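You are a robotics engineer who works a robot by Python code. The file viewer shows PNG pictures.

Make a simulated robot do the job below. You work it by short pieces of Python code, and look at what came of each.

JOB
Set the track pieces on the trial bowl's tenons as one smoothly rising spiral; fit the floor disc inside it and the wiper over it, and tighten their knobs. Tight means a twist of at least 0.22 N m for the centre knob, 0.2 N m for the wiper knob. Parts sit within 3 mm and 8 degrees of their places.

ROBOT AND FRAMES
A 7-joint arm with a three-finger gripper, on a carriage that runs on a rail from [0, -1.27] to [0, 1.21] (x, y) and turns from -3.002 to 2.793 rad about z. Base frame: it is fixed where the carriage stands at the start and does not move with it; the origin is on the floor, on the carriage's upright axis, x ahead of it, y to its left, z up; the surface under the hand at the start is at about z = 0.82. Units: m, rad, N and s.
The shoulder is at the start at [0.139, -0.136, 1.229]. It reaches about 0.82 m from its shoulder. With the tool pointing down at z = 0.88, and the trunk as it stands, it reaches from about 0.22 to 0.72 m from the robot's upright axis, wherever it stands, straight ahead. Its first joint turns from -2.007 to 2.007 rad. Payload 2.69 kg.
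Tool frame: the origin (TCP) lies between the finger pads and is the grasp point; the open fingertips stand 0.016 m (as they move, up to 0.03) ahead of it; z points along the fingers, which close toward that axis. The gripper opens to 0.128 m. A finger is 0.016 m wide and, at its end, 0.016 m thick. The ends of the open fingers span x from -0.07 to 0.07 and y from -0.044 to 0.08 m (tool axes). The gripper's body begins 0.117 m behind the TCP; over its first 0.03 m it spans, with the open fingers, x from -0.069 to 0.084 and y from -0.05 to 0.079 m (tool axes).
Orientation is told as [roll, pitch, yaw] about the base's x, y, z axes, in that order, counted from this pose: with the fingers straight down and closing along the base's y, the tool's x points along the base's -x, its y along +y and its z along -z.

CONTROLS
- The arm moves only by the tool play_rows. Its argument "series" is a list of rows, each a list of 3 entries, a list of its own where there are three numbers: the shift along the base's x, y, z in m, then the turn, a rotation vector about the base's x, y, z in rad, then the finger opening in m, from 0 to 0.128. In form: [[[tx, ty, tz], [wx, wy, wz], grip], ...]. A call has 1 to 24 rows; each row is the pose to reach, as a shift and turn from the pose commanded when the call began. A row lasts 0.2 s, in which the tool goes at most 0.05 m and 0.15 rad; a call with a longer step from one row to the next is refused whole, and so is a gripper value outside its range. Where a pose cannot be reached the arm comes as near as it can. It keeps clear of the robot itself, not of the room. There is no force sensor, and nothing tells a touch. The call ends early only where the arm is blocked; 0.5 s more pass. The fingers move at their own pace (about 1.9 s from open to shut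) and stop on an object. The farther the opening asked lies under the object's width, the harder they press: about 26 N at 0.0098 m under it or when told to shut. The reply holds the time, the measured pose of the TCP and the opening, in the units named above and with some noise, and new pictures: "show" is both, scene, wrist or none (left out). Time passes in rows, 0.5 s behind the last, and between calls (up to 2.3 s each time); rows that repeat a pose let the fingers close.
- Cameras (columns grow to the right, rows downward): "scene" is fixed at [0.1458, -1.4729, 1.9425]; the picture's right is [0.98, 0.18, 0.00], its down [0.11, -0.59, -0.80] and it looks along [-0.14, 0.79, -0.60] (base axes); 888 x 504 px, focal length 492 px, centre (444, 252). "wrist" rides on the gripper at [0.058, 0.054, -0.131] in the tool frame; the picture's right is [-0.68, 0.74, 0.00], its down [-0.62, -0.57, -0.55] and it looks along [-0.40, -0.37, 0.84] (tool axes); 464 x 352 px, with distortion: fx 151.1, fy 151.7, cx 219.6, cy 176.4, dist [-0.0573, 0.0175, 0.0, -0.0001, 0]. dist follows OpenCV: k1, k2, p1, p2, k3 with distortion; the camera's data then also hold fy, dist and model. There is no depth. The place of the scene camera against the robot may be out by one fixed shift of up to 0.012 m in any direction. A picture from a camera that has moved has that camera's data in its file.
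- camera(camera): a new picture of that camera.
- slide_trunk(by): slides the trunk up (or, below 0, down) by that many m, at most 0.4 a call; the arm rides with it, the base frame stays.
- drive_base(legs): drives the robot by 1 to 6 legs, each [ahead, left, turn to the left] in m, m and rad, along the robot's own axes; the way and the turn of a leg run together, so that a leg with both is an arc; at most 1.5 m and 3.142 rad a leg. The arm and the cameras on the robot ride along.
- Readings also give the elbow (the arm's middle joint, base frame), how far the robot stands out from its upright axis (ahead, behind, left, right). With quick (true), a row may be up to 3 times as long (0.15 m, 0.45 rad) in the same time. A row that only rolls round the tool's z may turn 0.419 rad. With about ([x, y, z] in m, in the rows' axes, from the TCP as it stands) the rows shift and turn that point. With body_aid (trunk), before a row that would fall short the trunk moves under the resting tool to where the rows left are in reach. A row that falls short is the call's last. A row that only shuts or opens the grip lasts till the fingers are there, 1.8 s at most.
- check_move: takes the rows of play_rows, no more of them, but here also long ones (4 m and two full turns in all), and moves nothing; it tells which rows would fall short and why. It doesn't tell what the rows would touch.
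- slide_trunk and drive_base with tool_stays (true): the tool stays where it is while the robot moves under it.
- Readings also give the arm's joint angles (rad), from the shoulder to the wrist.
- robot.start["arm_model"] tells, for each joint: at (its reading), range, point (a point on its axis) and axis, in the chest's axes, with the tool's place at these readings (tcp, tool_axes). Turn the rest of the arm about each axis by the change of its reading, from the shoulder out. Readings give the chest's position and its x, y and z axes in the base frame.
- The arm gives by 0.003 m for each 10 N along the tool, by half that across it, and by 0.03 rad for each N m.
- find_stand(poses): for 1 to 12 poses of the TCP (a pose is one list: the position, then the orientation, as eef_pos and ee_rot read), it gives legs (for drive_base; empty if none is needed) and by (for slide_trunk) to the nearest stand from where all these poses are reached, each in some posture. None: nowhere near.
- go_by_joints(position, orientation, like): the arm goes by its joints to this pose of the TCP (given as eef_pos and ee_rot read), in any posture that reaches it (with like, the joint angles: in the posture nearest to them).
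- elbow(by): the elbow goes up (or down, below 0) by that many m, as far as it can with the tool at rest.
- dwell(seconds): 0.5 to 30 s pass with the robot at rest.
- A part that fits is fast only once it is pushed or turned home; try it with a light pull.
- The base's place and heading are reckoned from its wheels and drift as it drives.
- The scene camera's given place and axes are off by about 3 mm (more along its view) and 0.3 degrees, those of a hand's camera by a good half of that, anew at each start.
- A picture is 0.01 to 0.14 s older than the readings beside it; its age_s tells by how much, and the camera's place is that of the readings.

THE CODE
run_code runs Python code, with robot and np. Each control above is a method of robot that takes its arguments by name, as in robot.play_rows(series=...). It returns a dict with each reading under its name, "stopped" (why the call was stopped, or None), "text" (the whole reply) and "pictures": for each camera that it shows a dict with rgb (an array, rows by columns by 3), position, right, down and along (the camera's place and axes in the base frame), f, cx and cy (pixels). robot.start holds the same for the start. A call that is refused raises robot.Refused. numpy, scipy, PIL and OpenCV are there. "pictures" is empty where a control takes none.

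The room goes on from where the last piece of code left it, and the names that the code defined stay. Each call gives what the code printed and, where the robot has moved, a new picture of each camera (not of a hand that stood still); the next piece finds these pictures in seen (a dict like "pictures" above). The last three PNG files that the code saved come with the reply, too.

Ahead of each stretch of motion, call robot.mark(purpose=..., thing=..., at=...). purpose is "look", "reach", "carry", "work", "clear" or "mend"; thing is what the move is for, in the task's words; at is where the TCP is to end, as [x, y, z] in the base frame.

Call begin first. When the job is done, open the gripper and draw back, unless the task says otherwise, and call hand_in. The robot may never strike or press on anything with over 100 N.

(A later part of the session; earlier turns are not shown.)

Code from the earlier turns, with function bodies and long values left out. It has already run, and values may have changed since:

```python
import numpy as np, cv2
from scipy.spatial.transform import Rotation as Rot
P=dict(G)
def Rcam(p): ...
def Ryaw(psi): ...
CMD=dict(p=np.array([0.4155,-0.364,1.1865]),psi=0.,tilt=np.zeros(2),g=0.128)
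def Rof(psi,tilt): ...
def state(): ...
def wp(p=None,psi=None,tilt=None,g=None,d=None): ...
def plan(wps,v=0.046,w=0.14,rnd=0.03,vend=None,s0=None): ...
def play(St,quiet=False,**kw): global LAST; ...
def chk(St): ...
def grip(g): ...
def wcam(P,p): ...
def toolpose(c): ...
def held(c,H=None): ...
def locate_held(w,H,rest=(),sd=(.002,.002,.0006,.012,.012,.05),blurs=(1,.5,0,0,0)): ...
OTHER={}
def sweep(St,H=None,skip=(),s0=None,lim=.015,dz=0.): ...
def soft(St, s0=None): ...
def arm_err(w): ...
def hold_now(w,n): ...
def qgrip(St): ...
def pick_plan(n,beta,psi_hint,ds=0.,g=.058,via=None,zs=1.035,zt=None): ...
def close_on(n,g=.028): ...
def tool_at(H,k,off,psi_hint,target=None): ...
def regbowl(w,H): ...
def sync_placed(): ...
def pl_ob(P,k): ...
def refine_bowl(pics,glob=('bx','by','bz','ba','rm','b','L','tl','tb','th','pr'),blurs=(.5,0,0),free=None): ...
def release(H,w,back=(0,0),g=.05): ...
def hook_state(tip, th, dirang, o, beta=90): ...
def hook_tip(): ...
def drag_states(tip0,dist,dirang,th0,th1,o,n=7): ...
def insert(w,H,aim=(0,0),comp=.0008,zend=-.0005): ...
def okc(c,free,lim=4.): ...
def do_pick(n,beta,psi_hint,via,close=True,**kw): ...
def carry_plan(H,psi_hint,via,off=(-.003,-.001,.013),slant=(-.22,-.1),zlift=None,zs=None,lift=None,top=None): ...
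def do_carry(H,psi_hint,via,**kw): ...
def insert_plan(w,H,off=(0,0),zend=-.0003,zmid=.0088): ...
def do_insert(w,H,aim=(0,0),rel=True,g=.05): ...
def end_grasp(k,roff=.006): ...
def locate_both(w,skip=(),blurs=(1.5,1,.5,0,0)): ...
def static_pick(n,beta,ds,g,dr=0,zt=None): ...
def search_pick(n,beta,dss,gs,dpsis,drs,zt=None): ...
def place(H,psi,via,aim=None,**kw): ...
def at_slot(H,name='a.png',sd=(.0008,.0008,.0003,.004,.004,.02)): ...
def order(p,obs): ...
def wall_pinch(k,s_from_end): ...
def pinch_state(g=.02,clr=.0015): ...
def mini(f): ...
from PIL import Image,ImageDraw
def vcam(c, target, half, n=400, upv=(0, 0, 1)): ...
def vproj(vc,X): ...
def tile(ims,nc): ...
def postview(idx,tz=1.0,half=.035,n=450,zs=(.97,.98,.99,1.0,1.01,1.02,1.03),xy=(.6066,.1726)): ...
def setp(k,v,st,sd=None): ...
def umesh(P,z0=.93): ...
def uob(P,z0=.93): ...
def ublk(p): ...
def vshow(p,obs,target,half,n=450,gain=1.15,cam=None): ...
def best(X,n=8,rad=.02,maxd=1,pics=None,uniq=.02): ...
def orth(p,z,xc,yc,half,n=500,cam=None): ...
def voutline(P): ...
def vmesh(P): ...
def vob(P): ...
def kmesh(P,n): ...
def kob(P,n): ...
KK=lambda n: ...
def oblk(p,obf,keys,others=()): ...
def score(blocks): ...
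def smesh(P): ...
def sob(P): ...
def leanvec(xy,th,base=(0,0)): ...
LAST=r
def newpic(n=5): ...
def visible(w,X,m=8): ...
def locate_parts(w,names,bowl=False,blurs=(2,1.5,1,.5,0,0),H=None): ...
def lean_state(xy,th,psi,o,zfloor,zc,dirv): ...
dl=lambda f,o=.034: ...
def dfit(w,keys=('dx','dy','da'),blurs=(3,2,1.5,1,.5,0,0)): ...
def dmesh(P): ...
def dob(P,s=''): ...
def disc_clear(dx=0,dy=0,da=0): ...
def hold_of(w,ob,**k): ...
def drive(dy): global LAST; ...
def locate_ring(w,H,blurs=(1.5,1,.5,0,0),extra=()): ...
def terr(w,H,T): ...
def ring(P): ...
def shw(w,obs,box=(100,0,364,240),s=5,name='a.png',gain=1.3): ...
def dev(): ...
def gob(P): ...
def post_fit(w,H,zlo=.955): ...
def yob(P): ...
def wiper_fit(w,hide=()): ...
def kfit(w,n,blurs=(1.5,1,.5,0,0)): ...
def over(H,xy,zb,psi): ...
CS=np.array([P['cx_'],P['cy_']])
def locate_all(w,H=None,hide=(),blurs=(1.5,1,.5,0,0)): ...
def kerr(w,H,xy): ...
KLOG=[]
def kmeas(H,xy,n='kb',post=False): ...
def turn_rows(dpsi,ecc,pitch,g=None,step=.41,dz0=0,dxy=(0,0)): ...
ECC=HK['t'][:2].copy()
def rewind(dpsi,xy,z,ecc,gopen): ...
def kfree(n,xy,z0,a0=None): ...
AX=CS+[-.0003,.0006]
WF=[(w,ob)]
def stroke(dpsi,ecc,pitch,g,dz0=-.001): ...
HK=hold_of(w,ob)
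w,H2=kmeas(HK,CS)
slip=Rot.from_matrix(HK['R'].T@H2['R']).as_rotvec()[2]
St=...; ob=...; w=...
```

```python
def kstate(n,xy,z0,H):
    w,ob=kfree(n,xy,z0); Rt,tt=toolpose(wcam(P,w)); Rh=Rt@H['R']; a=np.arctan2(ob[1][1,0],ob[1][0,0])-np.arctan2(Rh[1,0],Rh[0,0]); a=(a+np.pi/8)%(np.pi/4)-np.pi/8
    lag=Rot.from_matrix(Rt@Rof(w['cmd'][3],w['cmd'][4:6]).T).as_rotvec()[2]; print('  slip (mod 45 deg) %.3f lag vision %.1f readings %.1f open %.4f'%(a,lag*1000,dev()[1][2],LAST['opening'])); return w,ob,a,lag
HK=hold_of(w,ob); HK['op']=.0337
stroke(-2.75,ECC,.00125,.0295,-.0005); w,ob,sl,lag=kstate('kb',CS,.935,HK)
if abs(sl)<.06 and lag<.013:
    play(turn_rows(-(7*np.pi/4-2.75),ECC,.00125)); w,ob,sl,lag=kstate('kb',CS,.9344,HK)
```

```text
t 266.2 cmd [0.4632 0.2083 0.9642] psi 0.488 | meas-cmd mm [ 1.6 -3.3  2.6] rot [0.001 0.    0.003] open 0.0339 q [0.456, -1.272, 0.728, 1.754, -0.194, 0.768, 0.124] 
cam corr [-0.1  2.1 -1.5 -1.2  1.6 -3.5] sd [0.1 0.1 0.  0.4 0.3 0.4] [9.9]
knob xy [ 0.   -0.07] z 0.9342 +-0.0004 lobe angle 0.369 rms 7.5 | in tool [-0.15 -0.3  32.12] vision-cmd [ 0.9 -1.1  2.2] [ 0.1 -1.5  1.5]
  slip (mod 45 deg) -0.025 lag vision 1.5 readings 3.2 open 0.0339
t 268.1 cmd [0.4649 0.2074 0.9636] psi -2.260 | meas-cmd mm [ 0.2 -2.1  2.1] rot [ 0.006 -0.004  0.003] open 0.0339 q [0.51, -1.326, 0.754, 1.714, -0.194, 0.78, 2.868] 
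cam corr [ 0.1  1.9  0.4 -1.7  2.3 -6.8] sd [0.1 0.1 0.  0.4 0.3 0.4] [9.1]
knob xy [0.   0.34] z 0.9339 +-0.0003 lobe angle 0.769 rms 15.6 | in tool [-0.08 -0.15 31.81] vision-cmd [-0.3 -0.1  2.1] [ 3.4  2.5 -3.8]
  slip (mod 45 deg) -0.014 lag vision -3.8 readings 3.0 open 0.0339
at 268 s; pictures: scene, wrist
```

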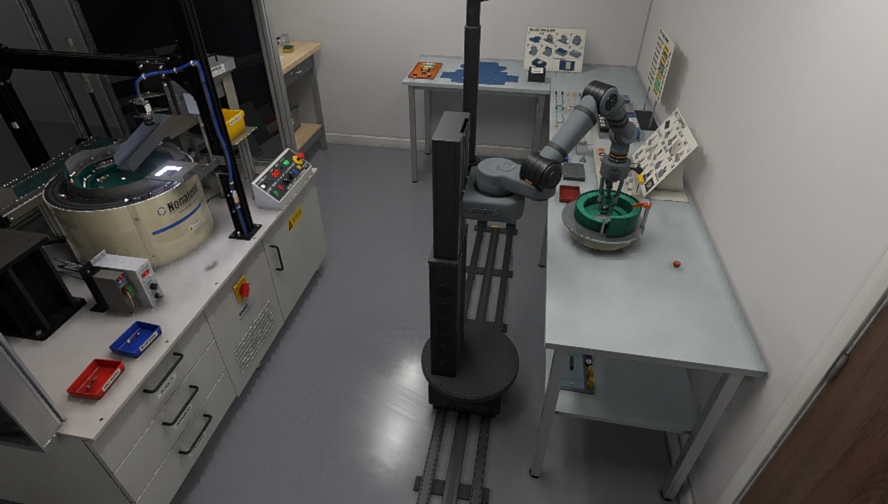

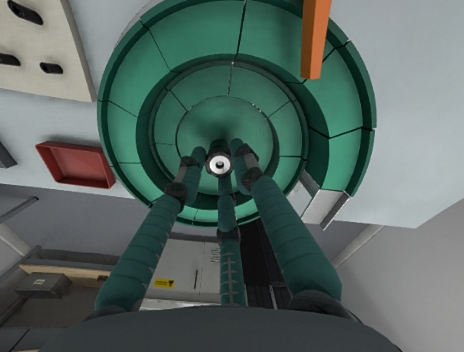

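```python
St=rewind(7*np.pi/4,AX,.9642,ECC,.044); play(St)
w,ob=kfree('kb',CS,.9343,0.); WF.append((w,ob)); HK=hold_of(w,ob); HK['op']=.0337
for i in range(3):
    if i==0: stroke(-1.83,ECC,.00125,.0295,-.0005)
    else: play(turn_rows(-1.83,ECC,.00125))
    w,ob,sl,lag=kstate('kb',CS,.9336,HK)
    if abs(sl)>.07 or lag>.011: break
```

```text
t 272.1 cmd [0.4645 0.2069 0.9642] psi 3.238 | meas-cmd mm [ 0.  -3.6  2.6] rot [ 0.    -0.004  0.01 ] open 0.0444 q [0.433, -1.241, 0.723, 1.777, -0.192, 0.747, -2.63] 
cam corr [-1.4  1.   0.1 -0.9 -2.5 -3. ] sd [0.1 0.1 0.  0.3 0.4 0.3] [10.]
knob xy [-0.02  0.12] z 0.9342 +-0.0003 lobe angle 0.765 rms 11.9 | in tool [-0.12 -1.69 31.78] vision-cmd [ 0.1 -1.3  1.8] [ 0.8 -3.   6.4]
t 278.7 cmd [0.4631 0.2074 0.9633] psi 1.408 | meas-cmd mm [ 0.4 -2.6  2.5] rot [0.001 0.001 0.005] open 0.0336 q [0.449, -1.264, 0.731, 1.763, -0.188, 0.756, -0.798] 
cam corr [-0.5  0.5  1.1 -1.5  1.2 -4.2] sd [0.1 0.1 0.  0.4 0.3 0.4] [8.6]
knob xy [ 0.07 -0.07] z 0.9334 +-0.0004 lobe angle 0.558 rms 6.3 | in tool [ 0.02 -0.65 32.1 ] vision-cmd [ 0.8 -0.3  2.2] [ 1.7 -0.8 -0.3]
  slip (mod 45 deg) 0.058 lag vision -0.3 readings 5.2 open 0.0336
t 280.3 cmd [0.464  0.2086 0.963 ] psi -0.422 | meas-cmd mm [ 0.3 -2.2  2.1] rot [ 0.005 -0.003  0.017] open 0.0339 q [0.469, -1.288, 0.74, 1.742, -0.192, 0.764, 1.025] 
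cam corr [-0.4  0.4  1.1  3.3  3.5  1.8] sd [0.1 0.1 0.  0.4 0.4 0.4] [13.]
knob xy [ 0.1  -0.01] z 0.9334 +-0.0004 lobe angle 0.316 rms 13.3 | in tool [-0.01 -0.56 31.84] vision-cmd [ 0.8 -1.2  2.2] [ 4.3  1.8 18.5]
  slip (mod 45 deg) 0.057 lag vision 18.5 readings 17.2 open 0.0339
at 280 s; pictures: scene, wrist
```

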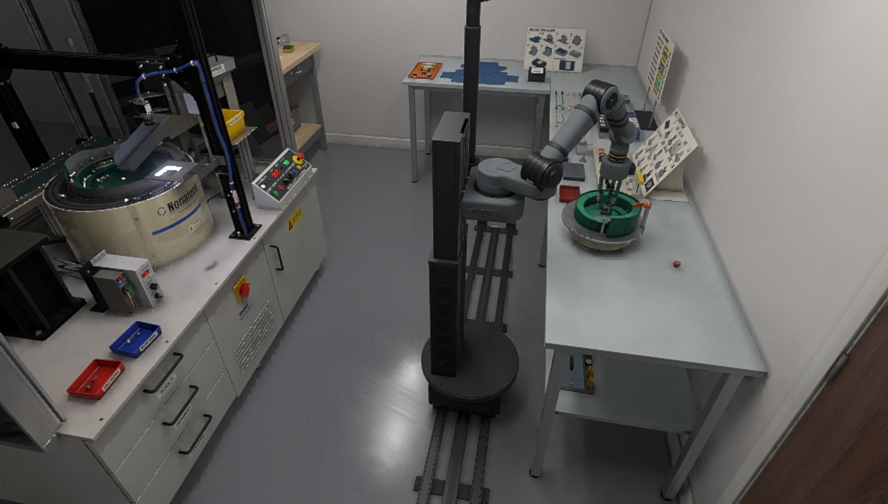

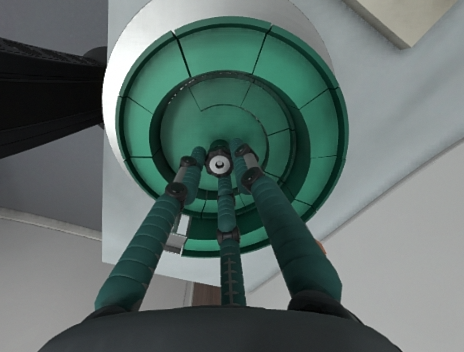

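```python
def nudge(dpsi,ecc,g=None):
    s=state(); c=s[:2]+(Ryaw(s[3])@np.r_[ecc,0])[:2]; s[3]+=dpsi; s[:2]=c-(Ryaw(s[3])@np.r_[ecc,0])[:2]; play([s])
WT=[w]
nudge(-.2,ECC); w,ob,sl,lag=kstate('kb',CS,.9334,HK); WT.append(w)
Image.fromarray(tile([orth(x,.9525,CS[0],CS[1],.03,600) for x in WT],2)).save('a.png')
```

```text
t 281.0 cmd [0.4642 0.2086 0.963 ] psi -0.622 | meas-cmd mm [ 0.5 -2.2  2.1] rot [0.005 0.001 0.014] open 0.0334 q [0.468, -1.283, 0.742, 1.738, -0.19, 0.77, 1.222] 
cam corr [-1.7  1.5 -0.8 -5.9 -1.5 -2.3] sd [0.1 0.1 0.  0.4 0.4 0.5] [18.5]
knob xy [0.22 0.02] z 0.9321 +-0.0004 lobe angle 0.140 rms 14.4 | in tool [ 0.1  -0.83 32.42] vision-cmd [ 1.  -0.7  1.6] [-5.2  0.1  8.8]
  slip (mod 45 deg) 0.090 lag vision 8.8 readings 14.2 open 0.0334
at 281 s; pictures: scene, wrist, a.png
```

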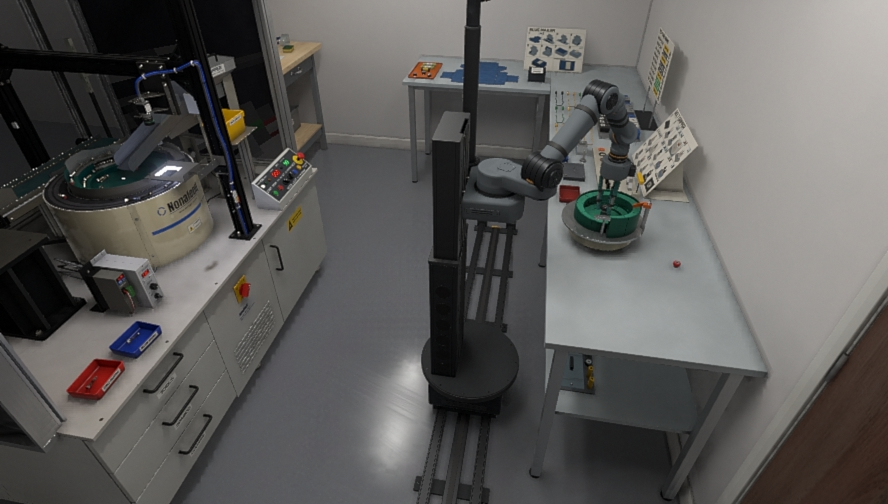

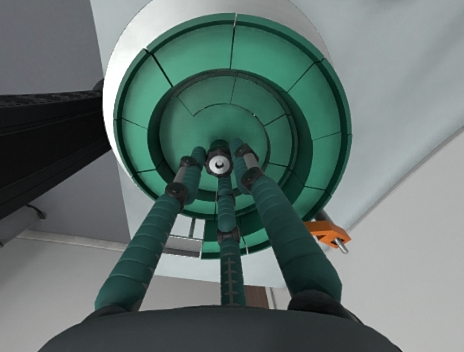

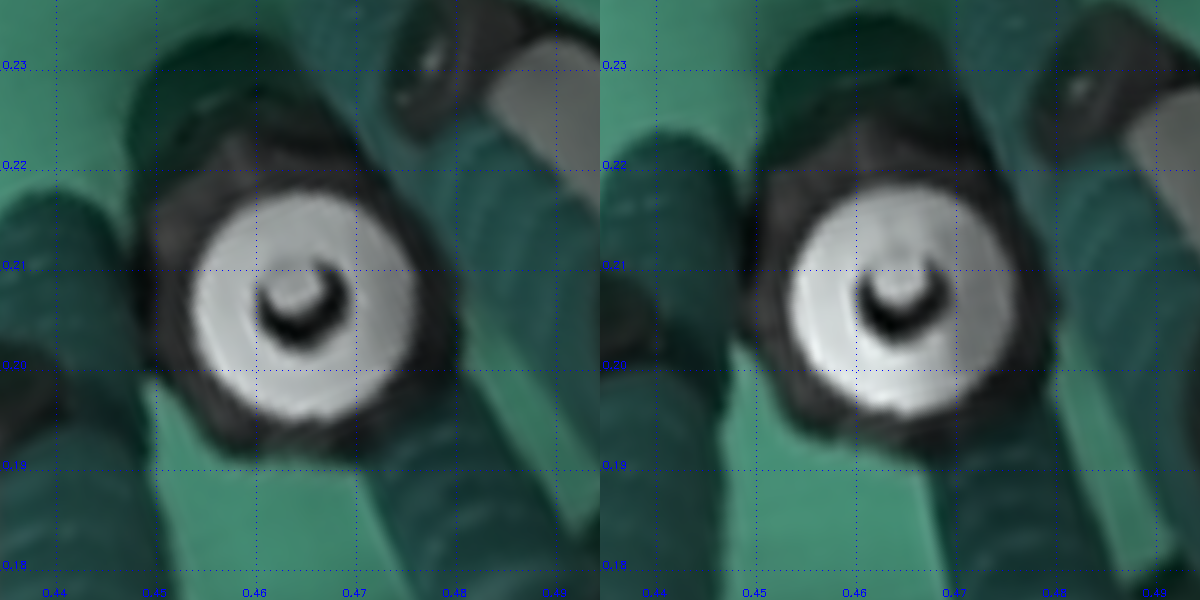

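```python
for i in range(4):
    nudge(-.4,ECC); w,ob,sl,lag=kstate('kb',CS,.933,HK); WT.append(w)
    if abs(sl-.07)>.09 or dev()[1][2]>21: break
Image.fromarray(tile([orth(x,.9525,CS[0],CS[1],.03,450) for x in WT],3)).save('a.png')
```

```text
t 281.5 cmd [0.4645 0.2085 0.963 ] psi -1.022 | meas-cmd mm [ 1.8 -3.2  2.4] rot [ 0.006 -0.001  0.009] open 0.0342 q [0.468, -1.283, 0.74, 1.744, -0.188, 0.763, 1.625] 
cam corr [-1.7  1.  -0.8  1.1 -0.6 -3.5] sd [0.1 0.1 0.  0.3 0.4 0.4] [9.4]
knob xy [-0.13  0.08] z 0.9333 +-0.0004 lobe angle 0.656 rms 12.1 | in tool [ 0.62 -0.25 31.65] vision-cmd [ 0.3 -1.8  2. ] [ 4.2 -0.4  5.5]
  slip (mod 45 deg) 0.224 lag vision 5.5 readings 9.2 open 0.0342
at 282 s; pictures: scene, wrist, a.png
```

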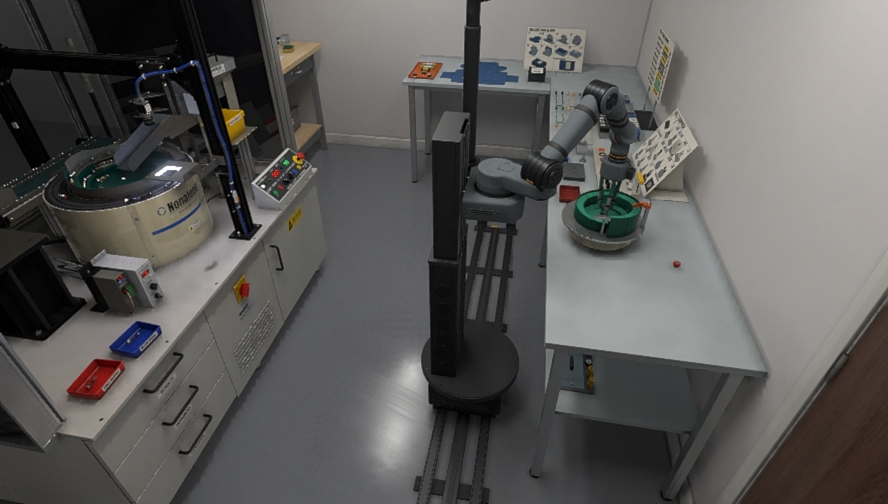

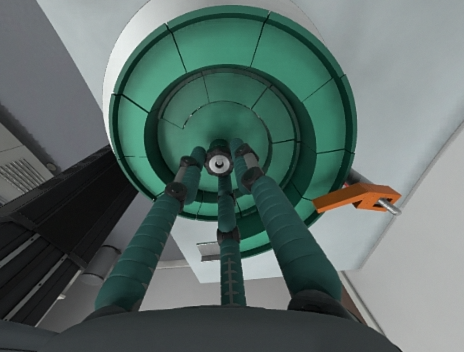

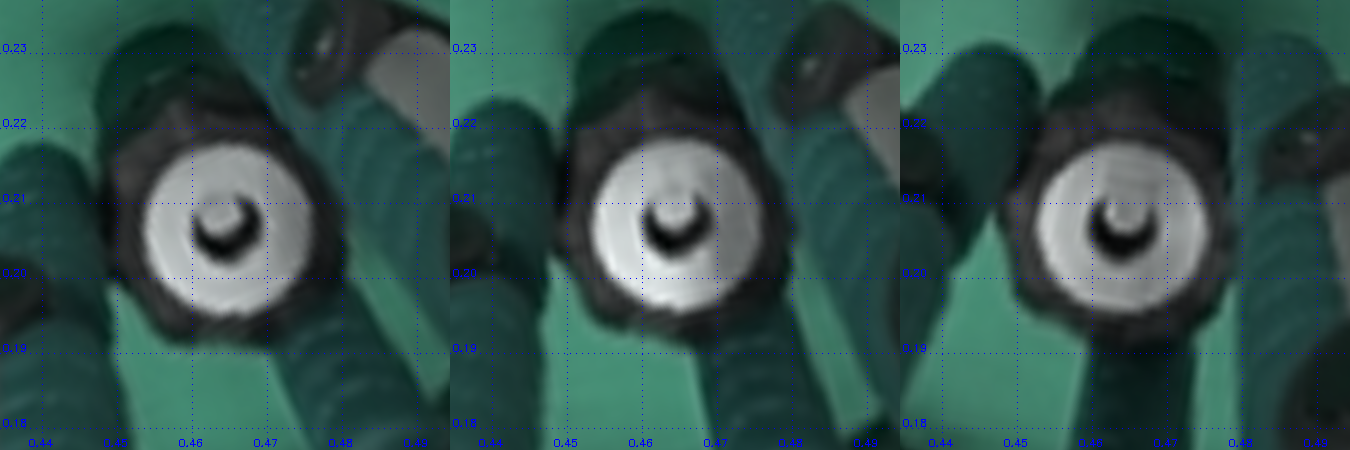

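```python
s=state(); s[6]=.022; play([s]); w,ob,sl,lag=kstate('kb',CS,.933,HK); WT.append(w); ang=[np.arctan2(ob[1][1,0],ob[1][0,0])]; lags=[(lag*1000,dev()[1][2])]
for i in range(3):
    nudge(-.25,(0,0)); w,ob,sl,lag=kstate('kb',CS,.933,HK); WT.append(w); a_=np.arctan2(ob[1][1,0],ob[1][0,0]); mv=(a_-ang[-1]+.55)%(np.pi/4)-.55; ang.append(a_); lags.append((lag*1000,dev()[1][2])); print('knob moved',round(mv,3))
    if mv>-.13 or lags[-1][1]-lags[0][1]>14: break
Image.fromarray(tile([orth(x,.9525,CS[0],CS[1],.03,450) for x in WT[3:]],4)).save('a.png')
```

```text
t 282.1 cmd [0.4645 0.2085 0.963 ] psi -1.022 | meas-cmd mm [ 1.7 -3.2  2.4] rot [ 0.005 -0.002  0.011] open 0.0335 q [0.468, -1.283, 0.74, 1.744, -0.188, 0.763, 1.627] 
cam corr [-1.2  0.8 -0.7  2.4  1.4 -4.3] sd [0.1 0.1 0.  0.3 0.4 0.4] [9.9]
knob xy [-0.08 -0.01] z 0.9331 +-0.0004 lobe angle 0.644 rms 12.6 | in tool [ 0.44 -0.24 31.84] vision-cmd [ 0.3 -1.8  1.9] [5.2 1.5 5. ]
  slip (mod 45 deg) 0.214 lag vision 5.0 readings 11.2 open 0.0335
t 282.7 cmd [0.4645 0.2085 0.963 ] psi -1.272 | meas-cmd mm [ 1.6 -3.3  2.4] rot [ 0.006 -0.002  0.029] open 0.0335 q [0.468, -1.283, 0.74, 1.747, -0.19, 0.759, 1.859] 
cam corr [-1.7  0.7 -0.6  1.6 -0.8 -1.7] sd [0.1 0.1 0.  0.3 0.4 0.4] [8.2]
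knob xy [-0.14  0.08] z 0.9331 +-0.0004 lobe angle 0.449 rms 16.3 | in tool [ 0.49 -0.25 31.8 ] vision-cmd [ 0.1 -1.9  1.9] [ 5.2 -1.1 28.7]
  slip (mod 45 deg) 0.244 lag vision 28.7 readings 29.2 open 0.0335
knob moved -0.196
at 283 s; pictures: scene, wrist, a.png
```

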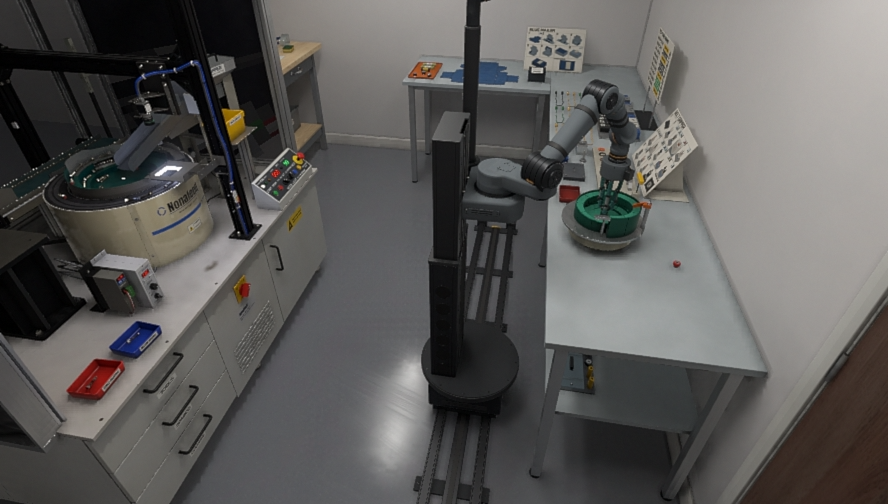

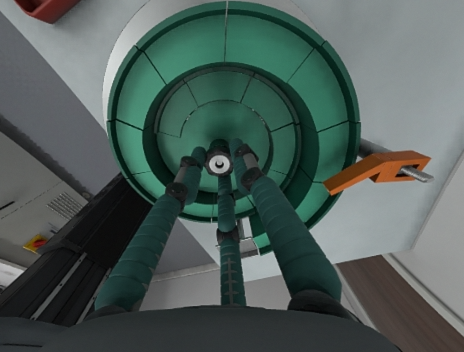

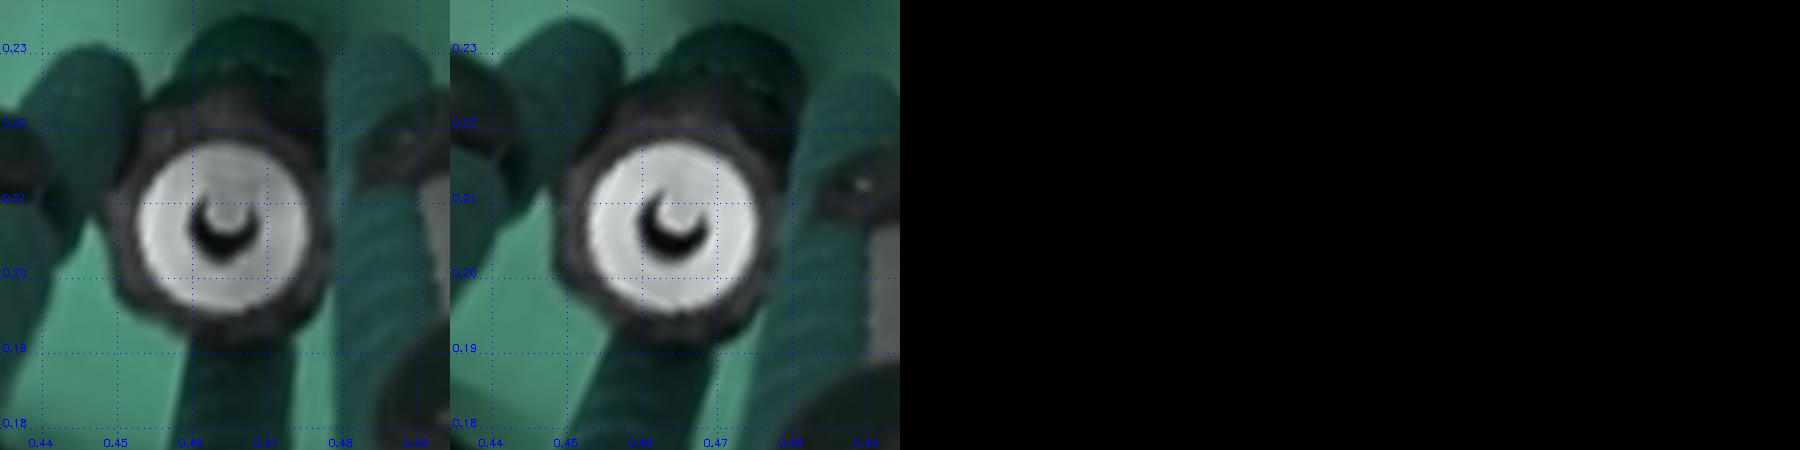

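```python
robot.mark(purpose='clear',thing='centre knob',at=[float(x) for x in CMD['p']])
q0=LAST['joint angles']; s=state(); s[6]=.044; play([s]); w,ob,sl,lag=kstate('kb',CS,.933,HK); WT.append(w); print(np.array(LAST['joint angles'])-q0)
KBOB=ob
Image.fromarray(tile([vshow(w,[],[*CS,.93],.1,800,1.3),vshow(w,ring(P)+[gob(P),ob],[*CS,.93],.1,800,1.3)],2)).save('a.png')
wiper_fit(w); Image.fromarray(tile([vshow(w,[],[.59,.168,.99],.045,700,1.3),vshow(w,[yob(P)],[.59,.168,.99],.045,700,1.3)],2)).save('b.png')
```

```text
t 283.4 cmd [0.4645 0.2085 0.963 ] psi -1.272 | meas-cmd mm [ 0.6 -2.3  2.4] rot [ 0.007 -0.002  0.003] open 0.0437 q [0.466, -1.283, 0.74, 1.745, -0.188, 0.759, 1.887] 
cam corr [-1.1  0.8 -0.2  0.1  2.1 -2.3] sd [0.1 0.1 0.  0.3 0.4 0.4] [8.3]
knob xy [-0.15  0.05] z 0.9328 +-0.0003 lobe angle 0.453 rms 15.4 | in tool [-0.77 -0.26 31.98] vision-cmd [-0.2 -0.7  1.8] [ 3.9 -0.2  0.1]
  slip (mod 45 deg) 0.277 lag vision 0.1 readings 3.2 open 0.0437
[-0.002  0.     0.    -0.002  0.002  0.     0.028]
wiper - place [  0.4  -0.4   1.1 -19.8 -63.3 -17.8] [0.2 0.2 0.2 6.7 4.5 4.5] [12.3]
at 283 s; pictures: scene, wrist, a.png, b.png
```

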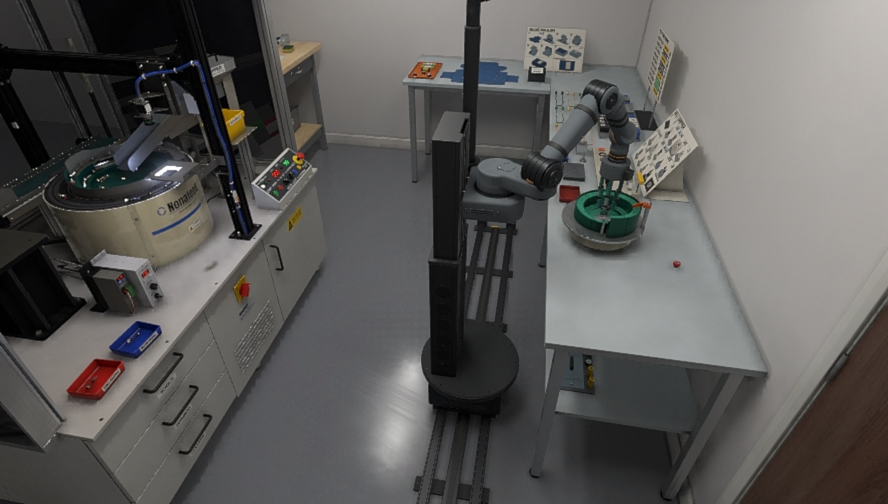

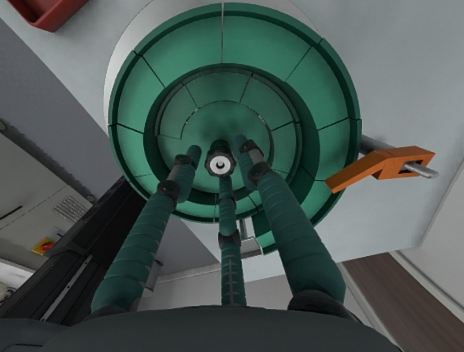

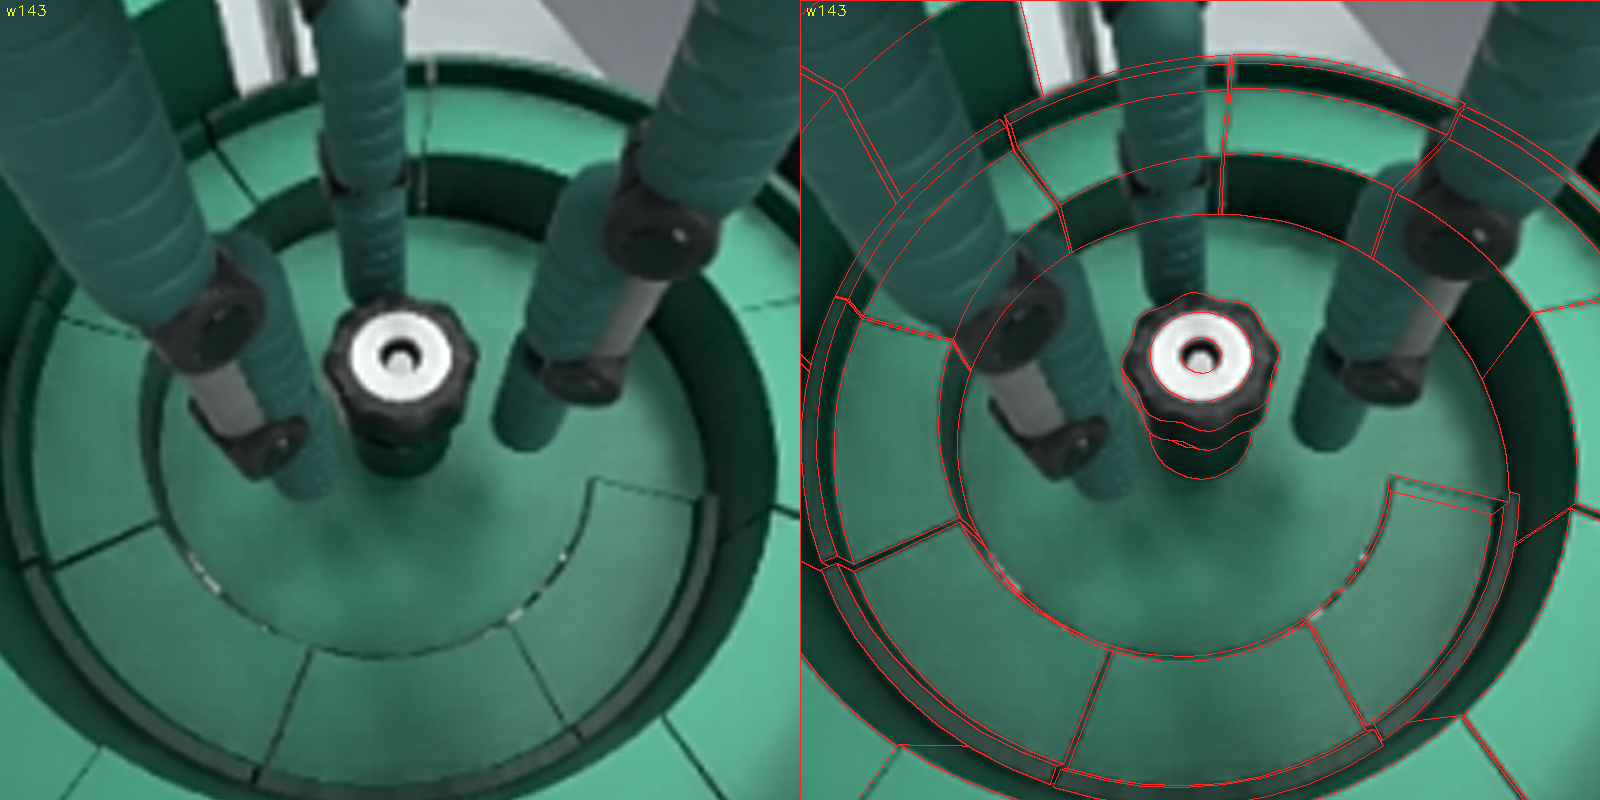

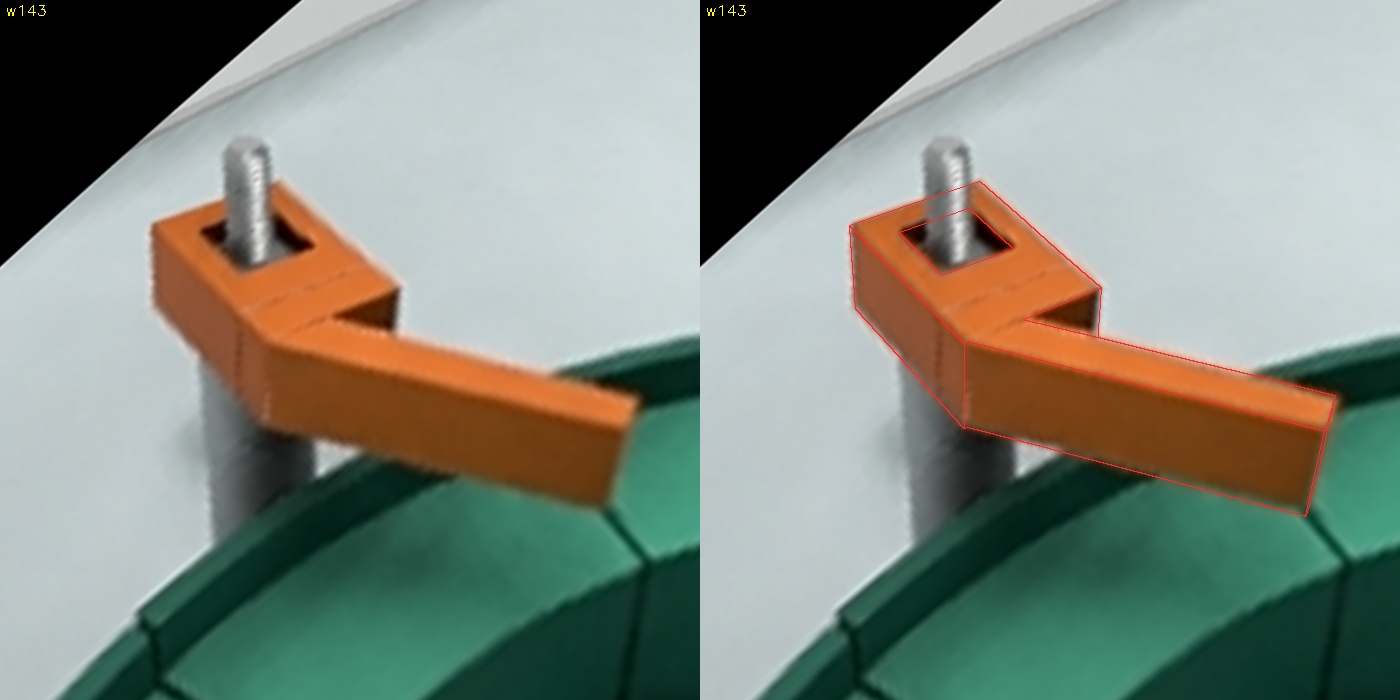

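```python
OTHER['black']=KBOB; OTHER['wiper']=yob(P)
kr=np.array([P['krx'],P['kry']]); psR=1.15; zR=P['ZT']+.0045+.0295-.002; s=state(); tg=kr+[0,.0006]
St=soft(plan([wp([s[0],s[1],1.045],s[3]+.45,(0,0)),wp([.55,.06,1.05],s[3]+1.25),wp([tg[0]-.008,tg[1],.93],psR-.15),wp([*tg,zR],psR)],rnd=.03)); print(len(St),sweep(St),chk(St)); print(St[:,:4].round(3))
```

```text
19 {'black': 3.2, 'red': 9.1, 'table': 2.0} every row is in reach
[[ 0.465  0.208  0.976 -1.199]
 [ 0.465  0.208  1.003 -1.053]
 [ 0.465  0.207  1.028 -0.907]
 [ 0.472  0.195  1.043 -0.761]
 [ 0.487  0.17   1.046 -0.615]
 [ 0.502  0.143  1.047 -0.469]
 [ 0.518  0.116  1.048 -0.323]
 [ 0.534  0.089  1.049 -0.176]
 [ 0.551  0.067  1.046 -0.03 ]
 [ 0.573  0.059  1.034  0.116]
 [ 0.596  0.058  1.017  0.262]
 [ 0.62   0.056  1.     0.408]
 [ 0.644  0.055  0.982  0.554]
 [ 0.668  0.054  0.965  0.7  ]
 [ 0.692  0.053  0.948  0.846]
 [ 0.714  0.052  0.923  0.992]
 [ 0.723  0.051  0.877  1.103]
 [ 0.725  0.051  0.856  1.143]
 [ 0.725  0.051  0.853  1.15 ]]
at 283 s; pictures: scene, wrist
```

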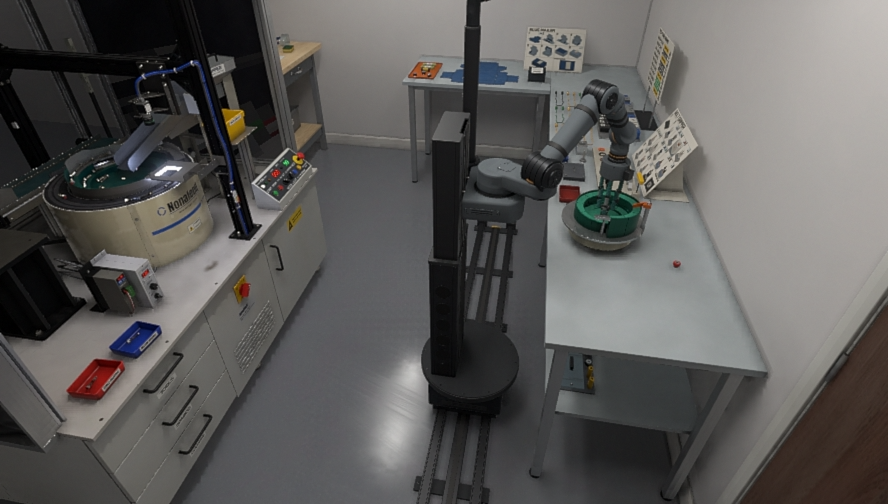

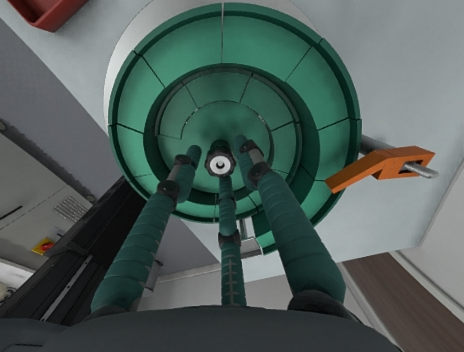

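```python
robot.mark(purpose='reach',thing='wiper knob',at=[float(x) for x in St[-1,:3]])
play(St)
w=newpic(); locate_parts(w,['red'],bowl=True); arm_err(w); kfit(w,'kr',(1,.5,0,0)); WR_=[w]; shw(w,[kob(P,'kr')],(170,110,290,200),11)
```

```text
t 287.6 cmd [0.7251 0.0514 0.8526] psi 1.150 | meas-cmd mm [ 0.8 -2.8  1.6] rot [-0.001  0.006  0.003] open 0.0437 q [0.052, -0.178, 1.513, 0.48, -0.384, 1.363, -1.41] 
cam corr [-0.4  0.9 -0.4  0.4  0.5  0.2] sd [0.7 0.6 0.9 3.3 3.  3.5] [5.7 0. ]
vision-cmd mm [ 0.2 -0.1  1.7] mrad [2.8 4.6 3.8]
knob [0.7251 0.0508 0.4888] rms 5.7 knob - tool [ -0.19  -0.46 -33.7 ]
at 288 s; pictures: scene, wrist, a.png
```

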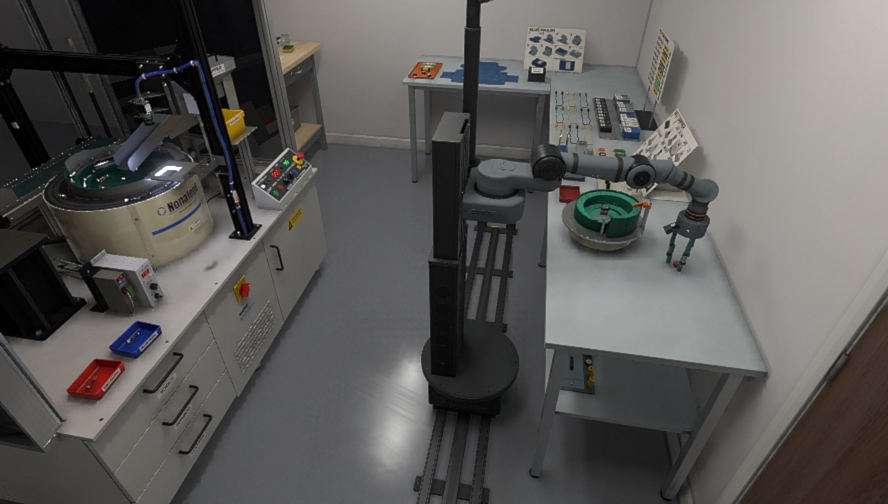

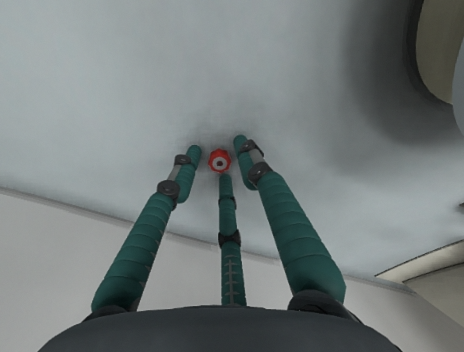

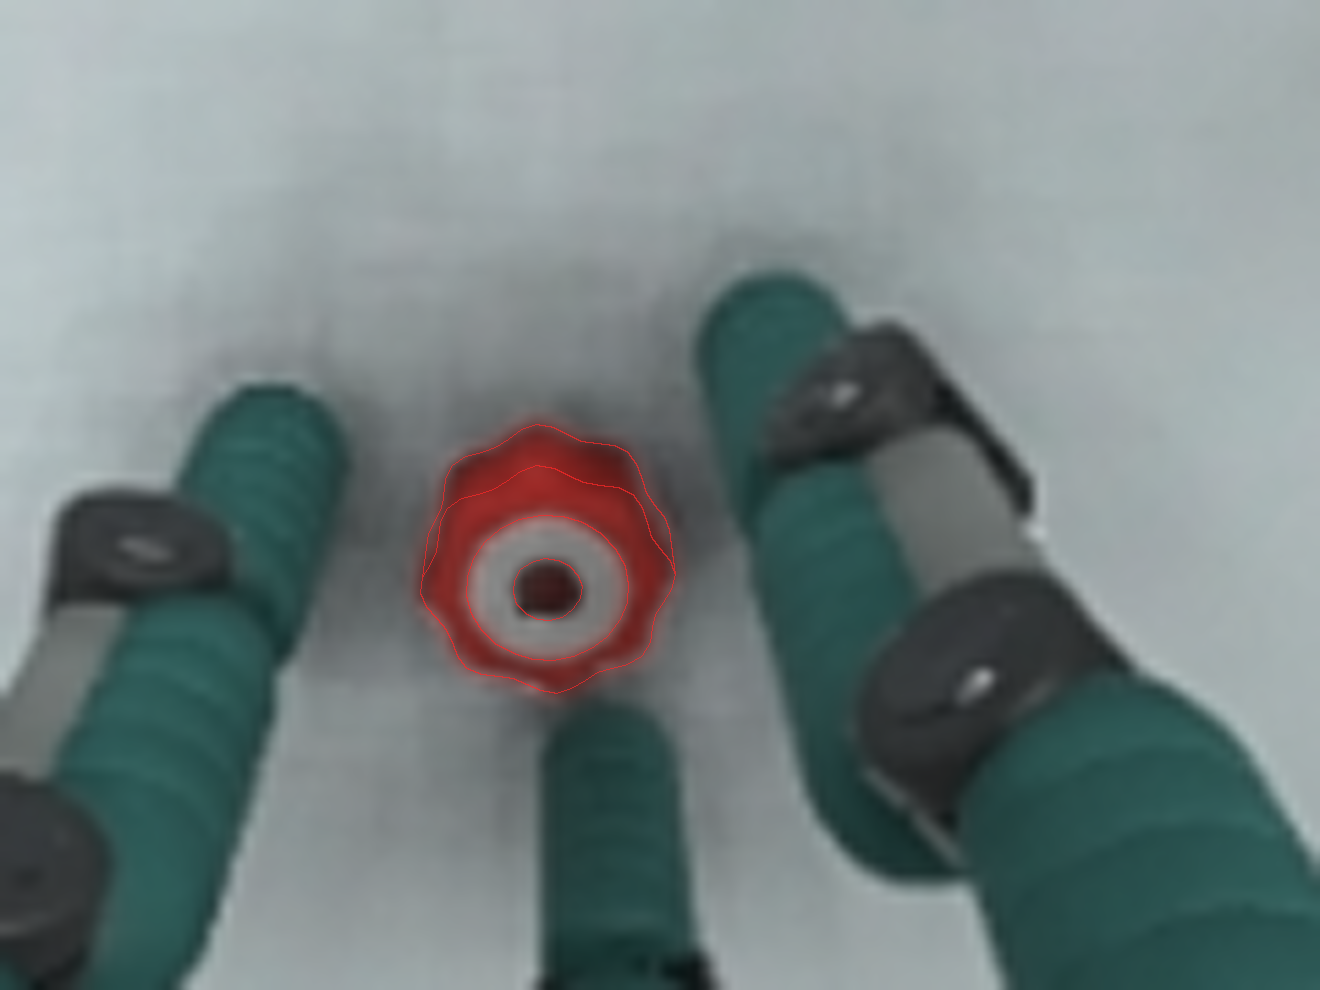

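```python
keep=[P[k] for k in w['keys']]; c_old=wcam(P,w)
grip(.014)
w=newpic(); c=wcam(P,w)
for k,v_ in zip(w['keys'],np.r_[c_old['position']-c['position'],Rot.from_matrix(Rcam(c_old)@Rcam(c).T).as_rotvec()]): P[k]+=v_
kfit(w,'kr',(1,.5,0,0)); WR_.append(w); shw(w,[kob(P,'kr')],(170,110,290,200),11)
HR=hold_of(w,kob(P,'kr')); print(HR['t'],HR['op'])
```

```text
t 288.5 cmd [0.7251 0.0514 0.8526] psi 1.150 | meas-cmd mm [ 0.8 -3.2  1.5] rot [-0.001  0.006  0.003] open 0.0249 q [0.052, -0.176, 1.513, 0.48, -0.384, 1.363, -1.41] 
knob [0.7251 0.0509 0.4503] rms 5.6 knob - tool [ -0.19  -0.34 -33.7 ]
[ 0.0004 -0.0001  0.0337] 0.0249
at 289 s; pictures: scene, wrist, a.png
```

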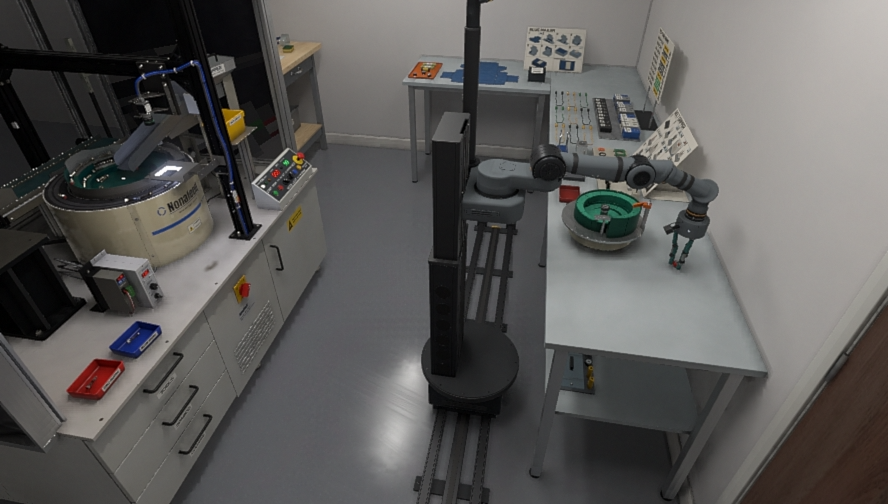

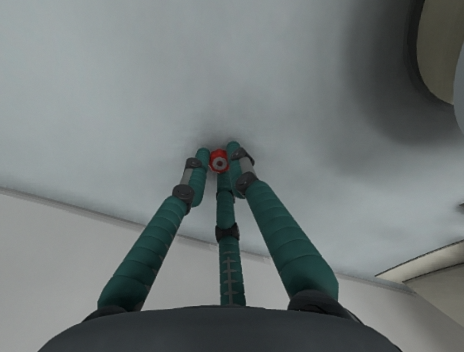

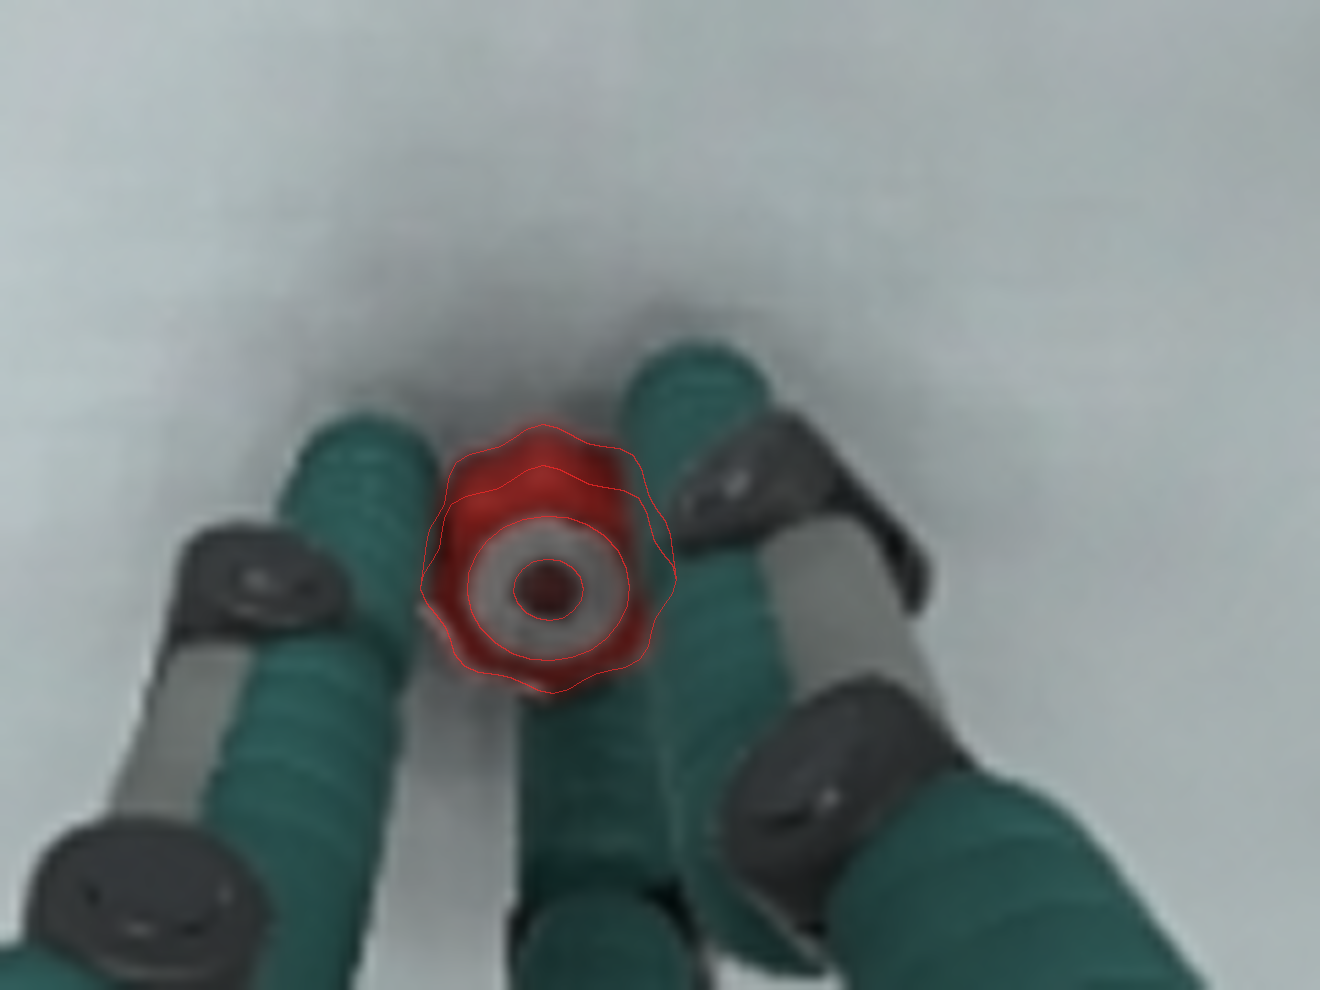

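```python
OTHER.pop('red'); US=np.array([P['ux'],P['uy']]); psU=2.98; tH=over(HR,US+[0,.0003],1.0195,psU); s=state()
St=soft(plan([wp([s[0]-.004,s[1]+.002,.90],s[3]+.25),wp([.645,.13,1.072],psU-.35),wp([tH[0],tH[1],1.075],psU-.03),wp(tH,psU)],rnd=.025)); print(len(St),sweep(St,HR),chk(St)); print(St[:,:4].round(3))
robot.mark(purpose='carry',thing='wiper knob',at=[float(x) for x in over(HR,US,1.006,psU)])
play(St); print(LAST["joints allow a turn about the tool's z of"])
w=newpic(); locate_all(w,HR); arm_err(w); H2=locate_held(w,HR,[],sd=(.0005,.0005,.0003,.01,.01,.03)); kerr(w,HR,US); kerr(w,H2,US)
wiper_fit(w,[held(wcam(P,w),H2)])
shw(w,[yob(P),held(wcam(P,w),H2)],(160,90,290,200),10)
```

```text
15 {'table': 2.7, 'held-wpost': 7.3} every row is in reach
[[0.724 0.052 0.866 1.221]
 [0.721 0.054 0.892 1.363]
 [0.714 0.06  0.915 1.506]
 [0.706 0.069 0.935 1.648]
 [0.697 0.078 0.955 1.79 ]
 [0.688 0.087 0.974 1.933]
 [0.679 0.095 0.994 2.075]
 [0.671 0.104 1.014 2.217]
 [0.662 0.113 1.034 2.36 ]
 [0.653 0.122 1.054 2.502]
 [0.641 0.134 1.068 2.644]
 [0.625 0.15  1.073 2.787]
 [0.608 0.167 1.071 2.929]
 [0.605 0.17  1.056 2.972]
 [0.604 0.17  1.053 2.98 ]]
t 292.1 cmd [0.6042 0.1702 1.0532] psi 2.980 | meas-cmd mm [ 0.8 -2.1  3.2] rot [-0.005 -0.     0.009] open 0.0244 q [0.333, -0.852, 0.796, 1.185, -0.393, 1.372, -2.852] 
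[5.76, 0.0]
cam corr [-0.9  2.3 -0.4 -1.3  0.8 -2.4] sd [0.2 0.3 0.3 1.1 0.8 1.1] [10.9]
vision-cmd mm [-0.7 -1.   2.5] mrad [-0.9  1.   6. ]
in-hand change mm/mrad [-0.2 -0.2 -0.1 -1.6  1.4  2.7] sd [ 0.3  0.2  0.3  9.2  9.2 28. ] rms [9.7]
knob bottom - stud axis mm [-0.72 -0.74] z 1.022 tilt mrad [-1. -4.]
knob bottom - stud axis mm [-0.89 -0.49] z 1.022 tilt mrad [-2. -3.]
wiper - place [ -0.1  -0.    0.2   1.9 -17.7   5.9] [ 0.4  0.4  1.4 34.3 32.5 42.9] [7.4]
at 292 s; pictures: scene, wrist, a.png
```

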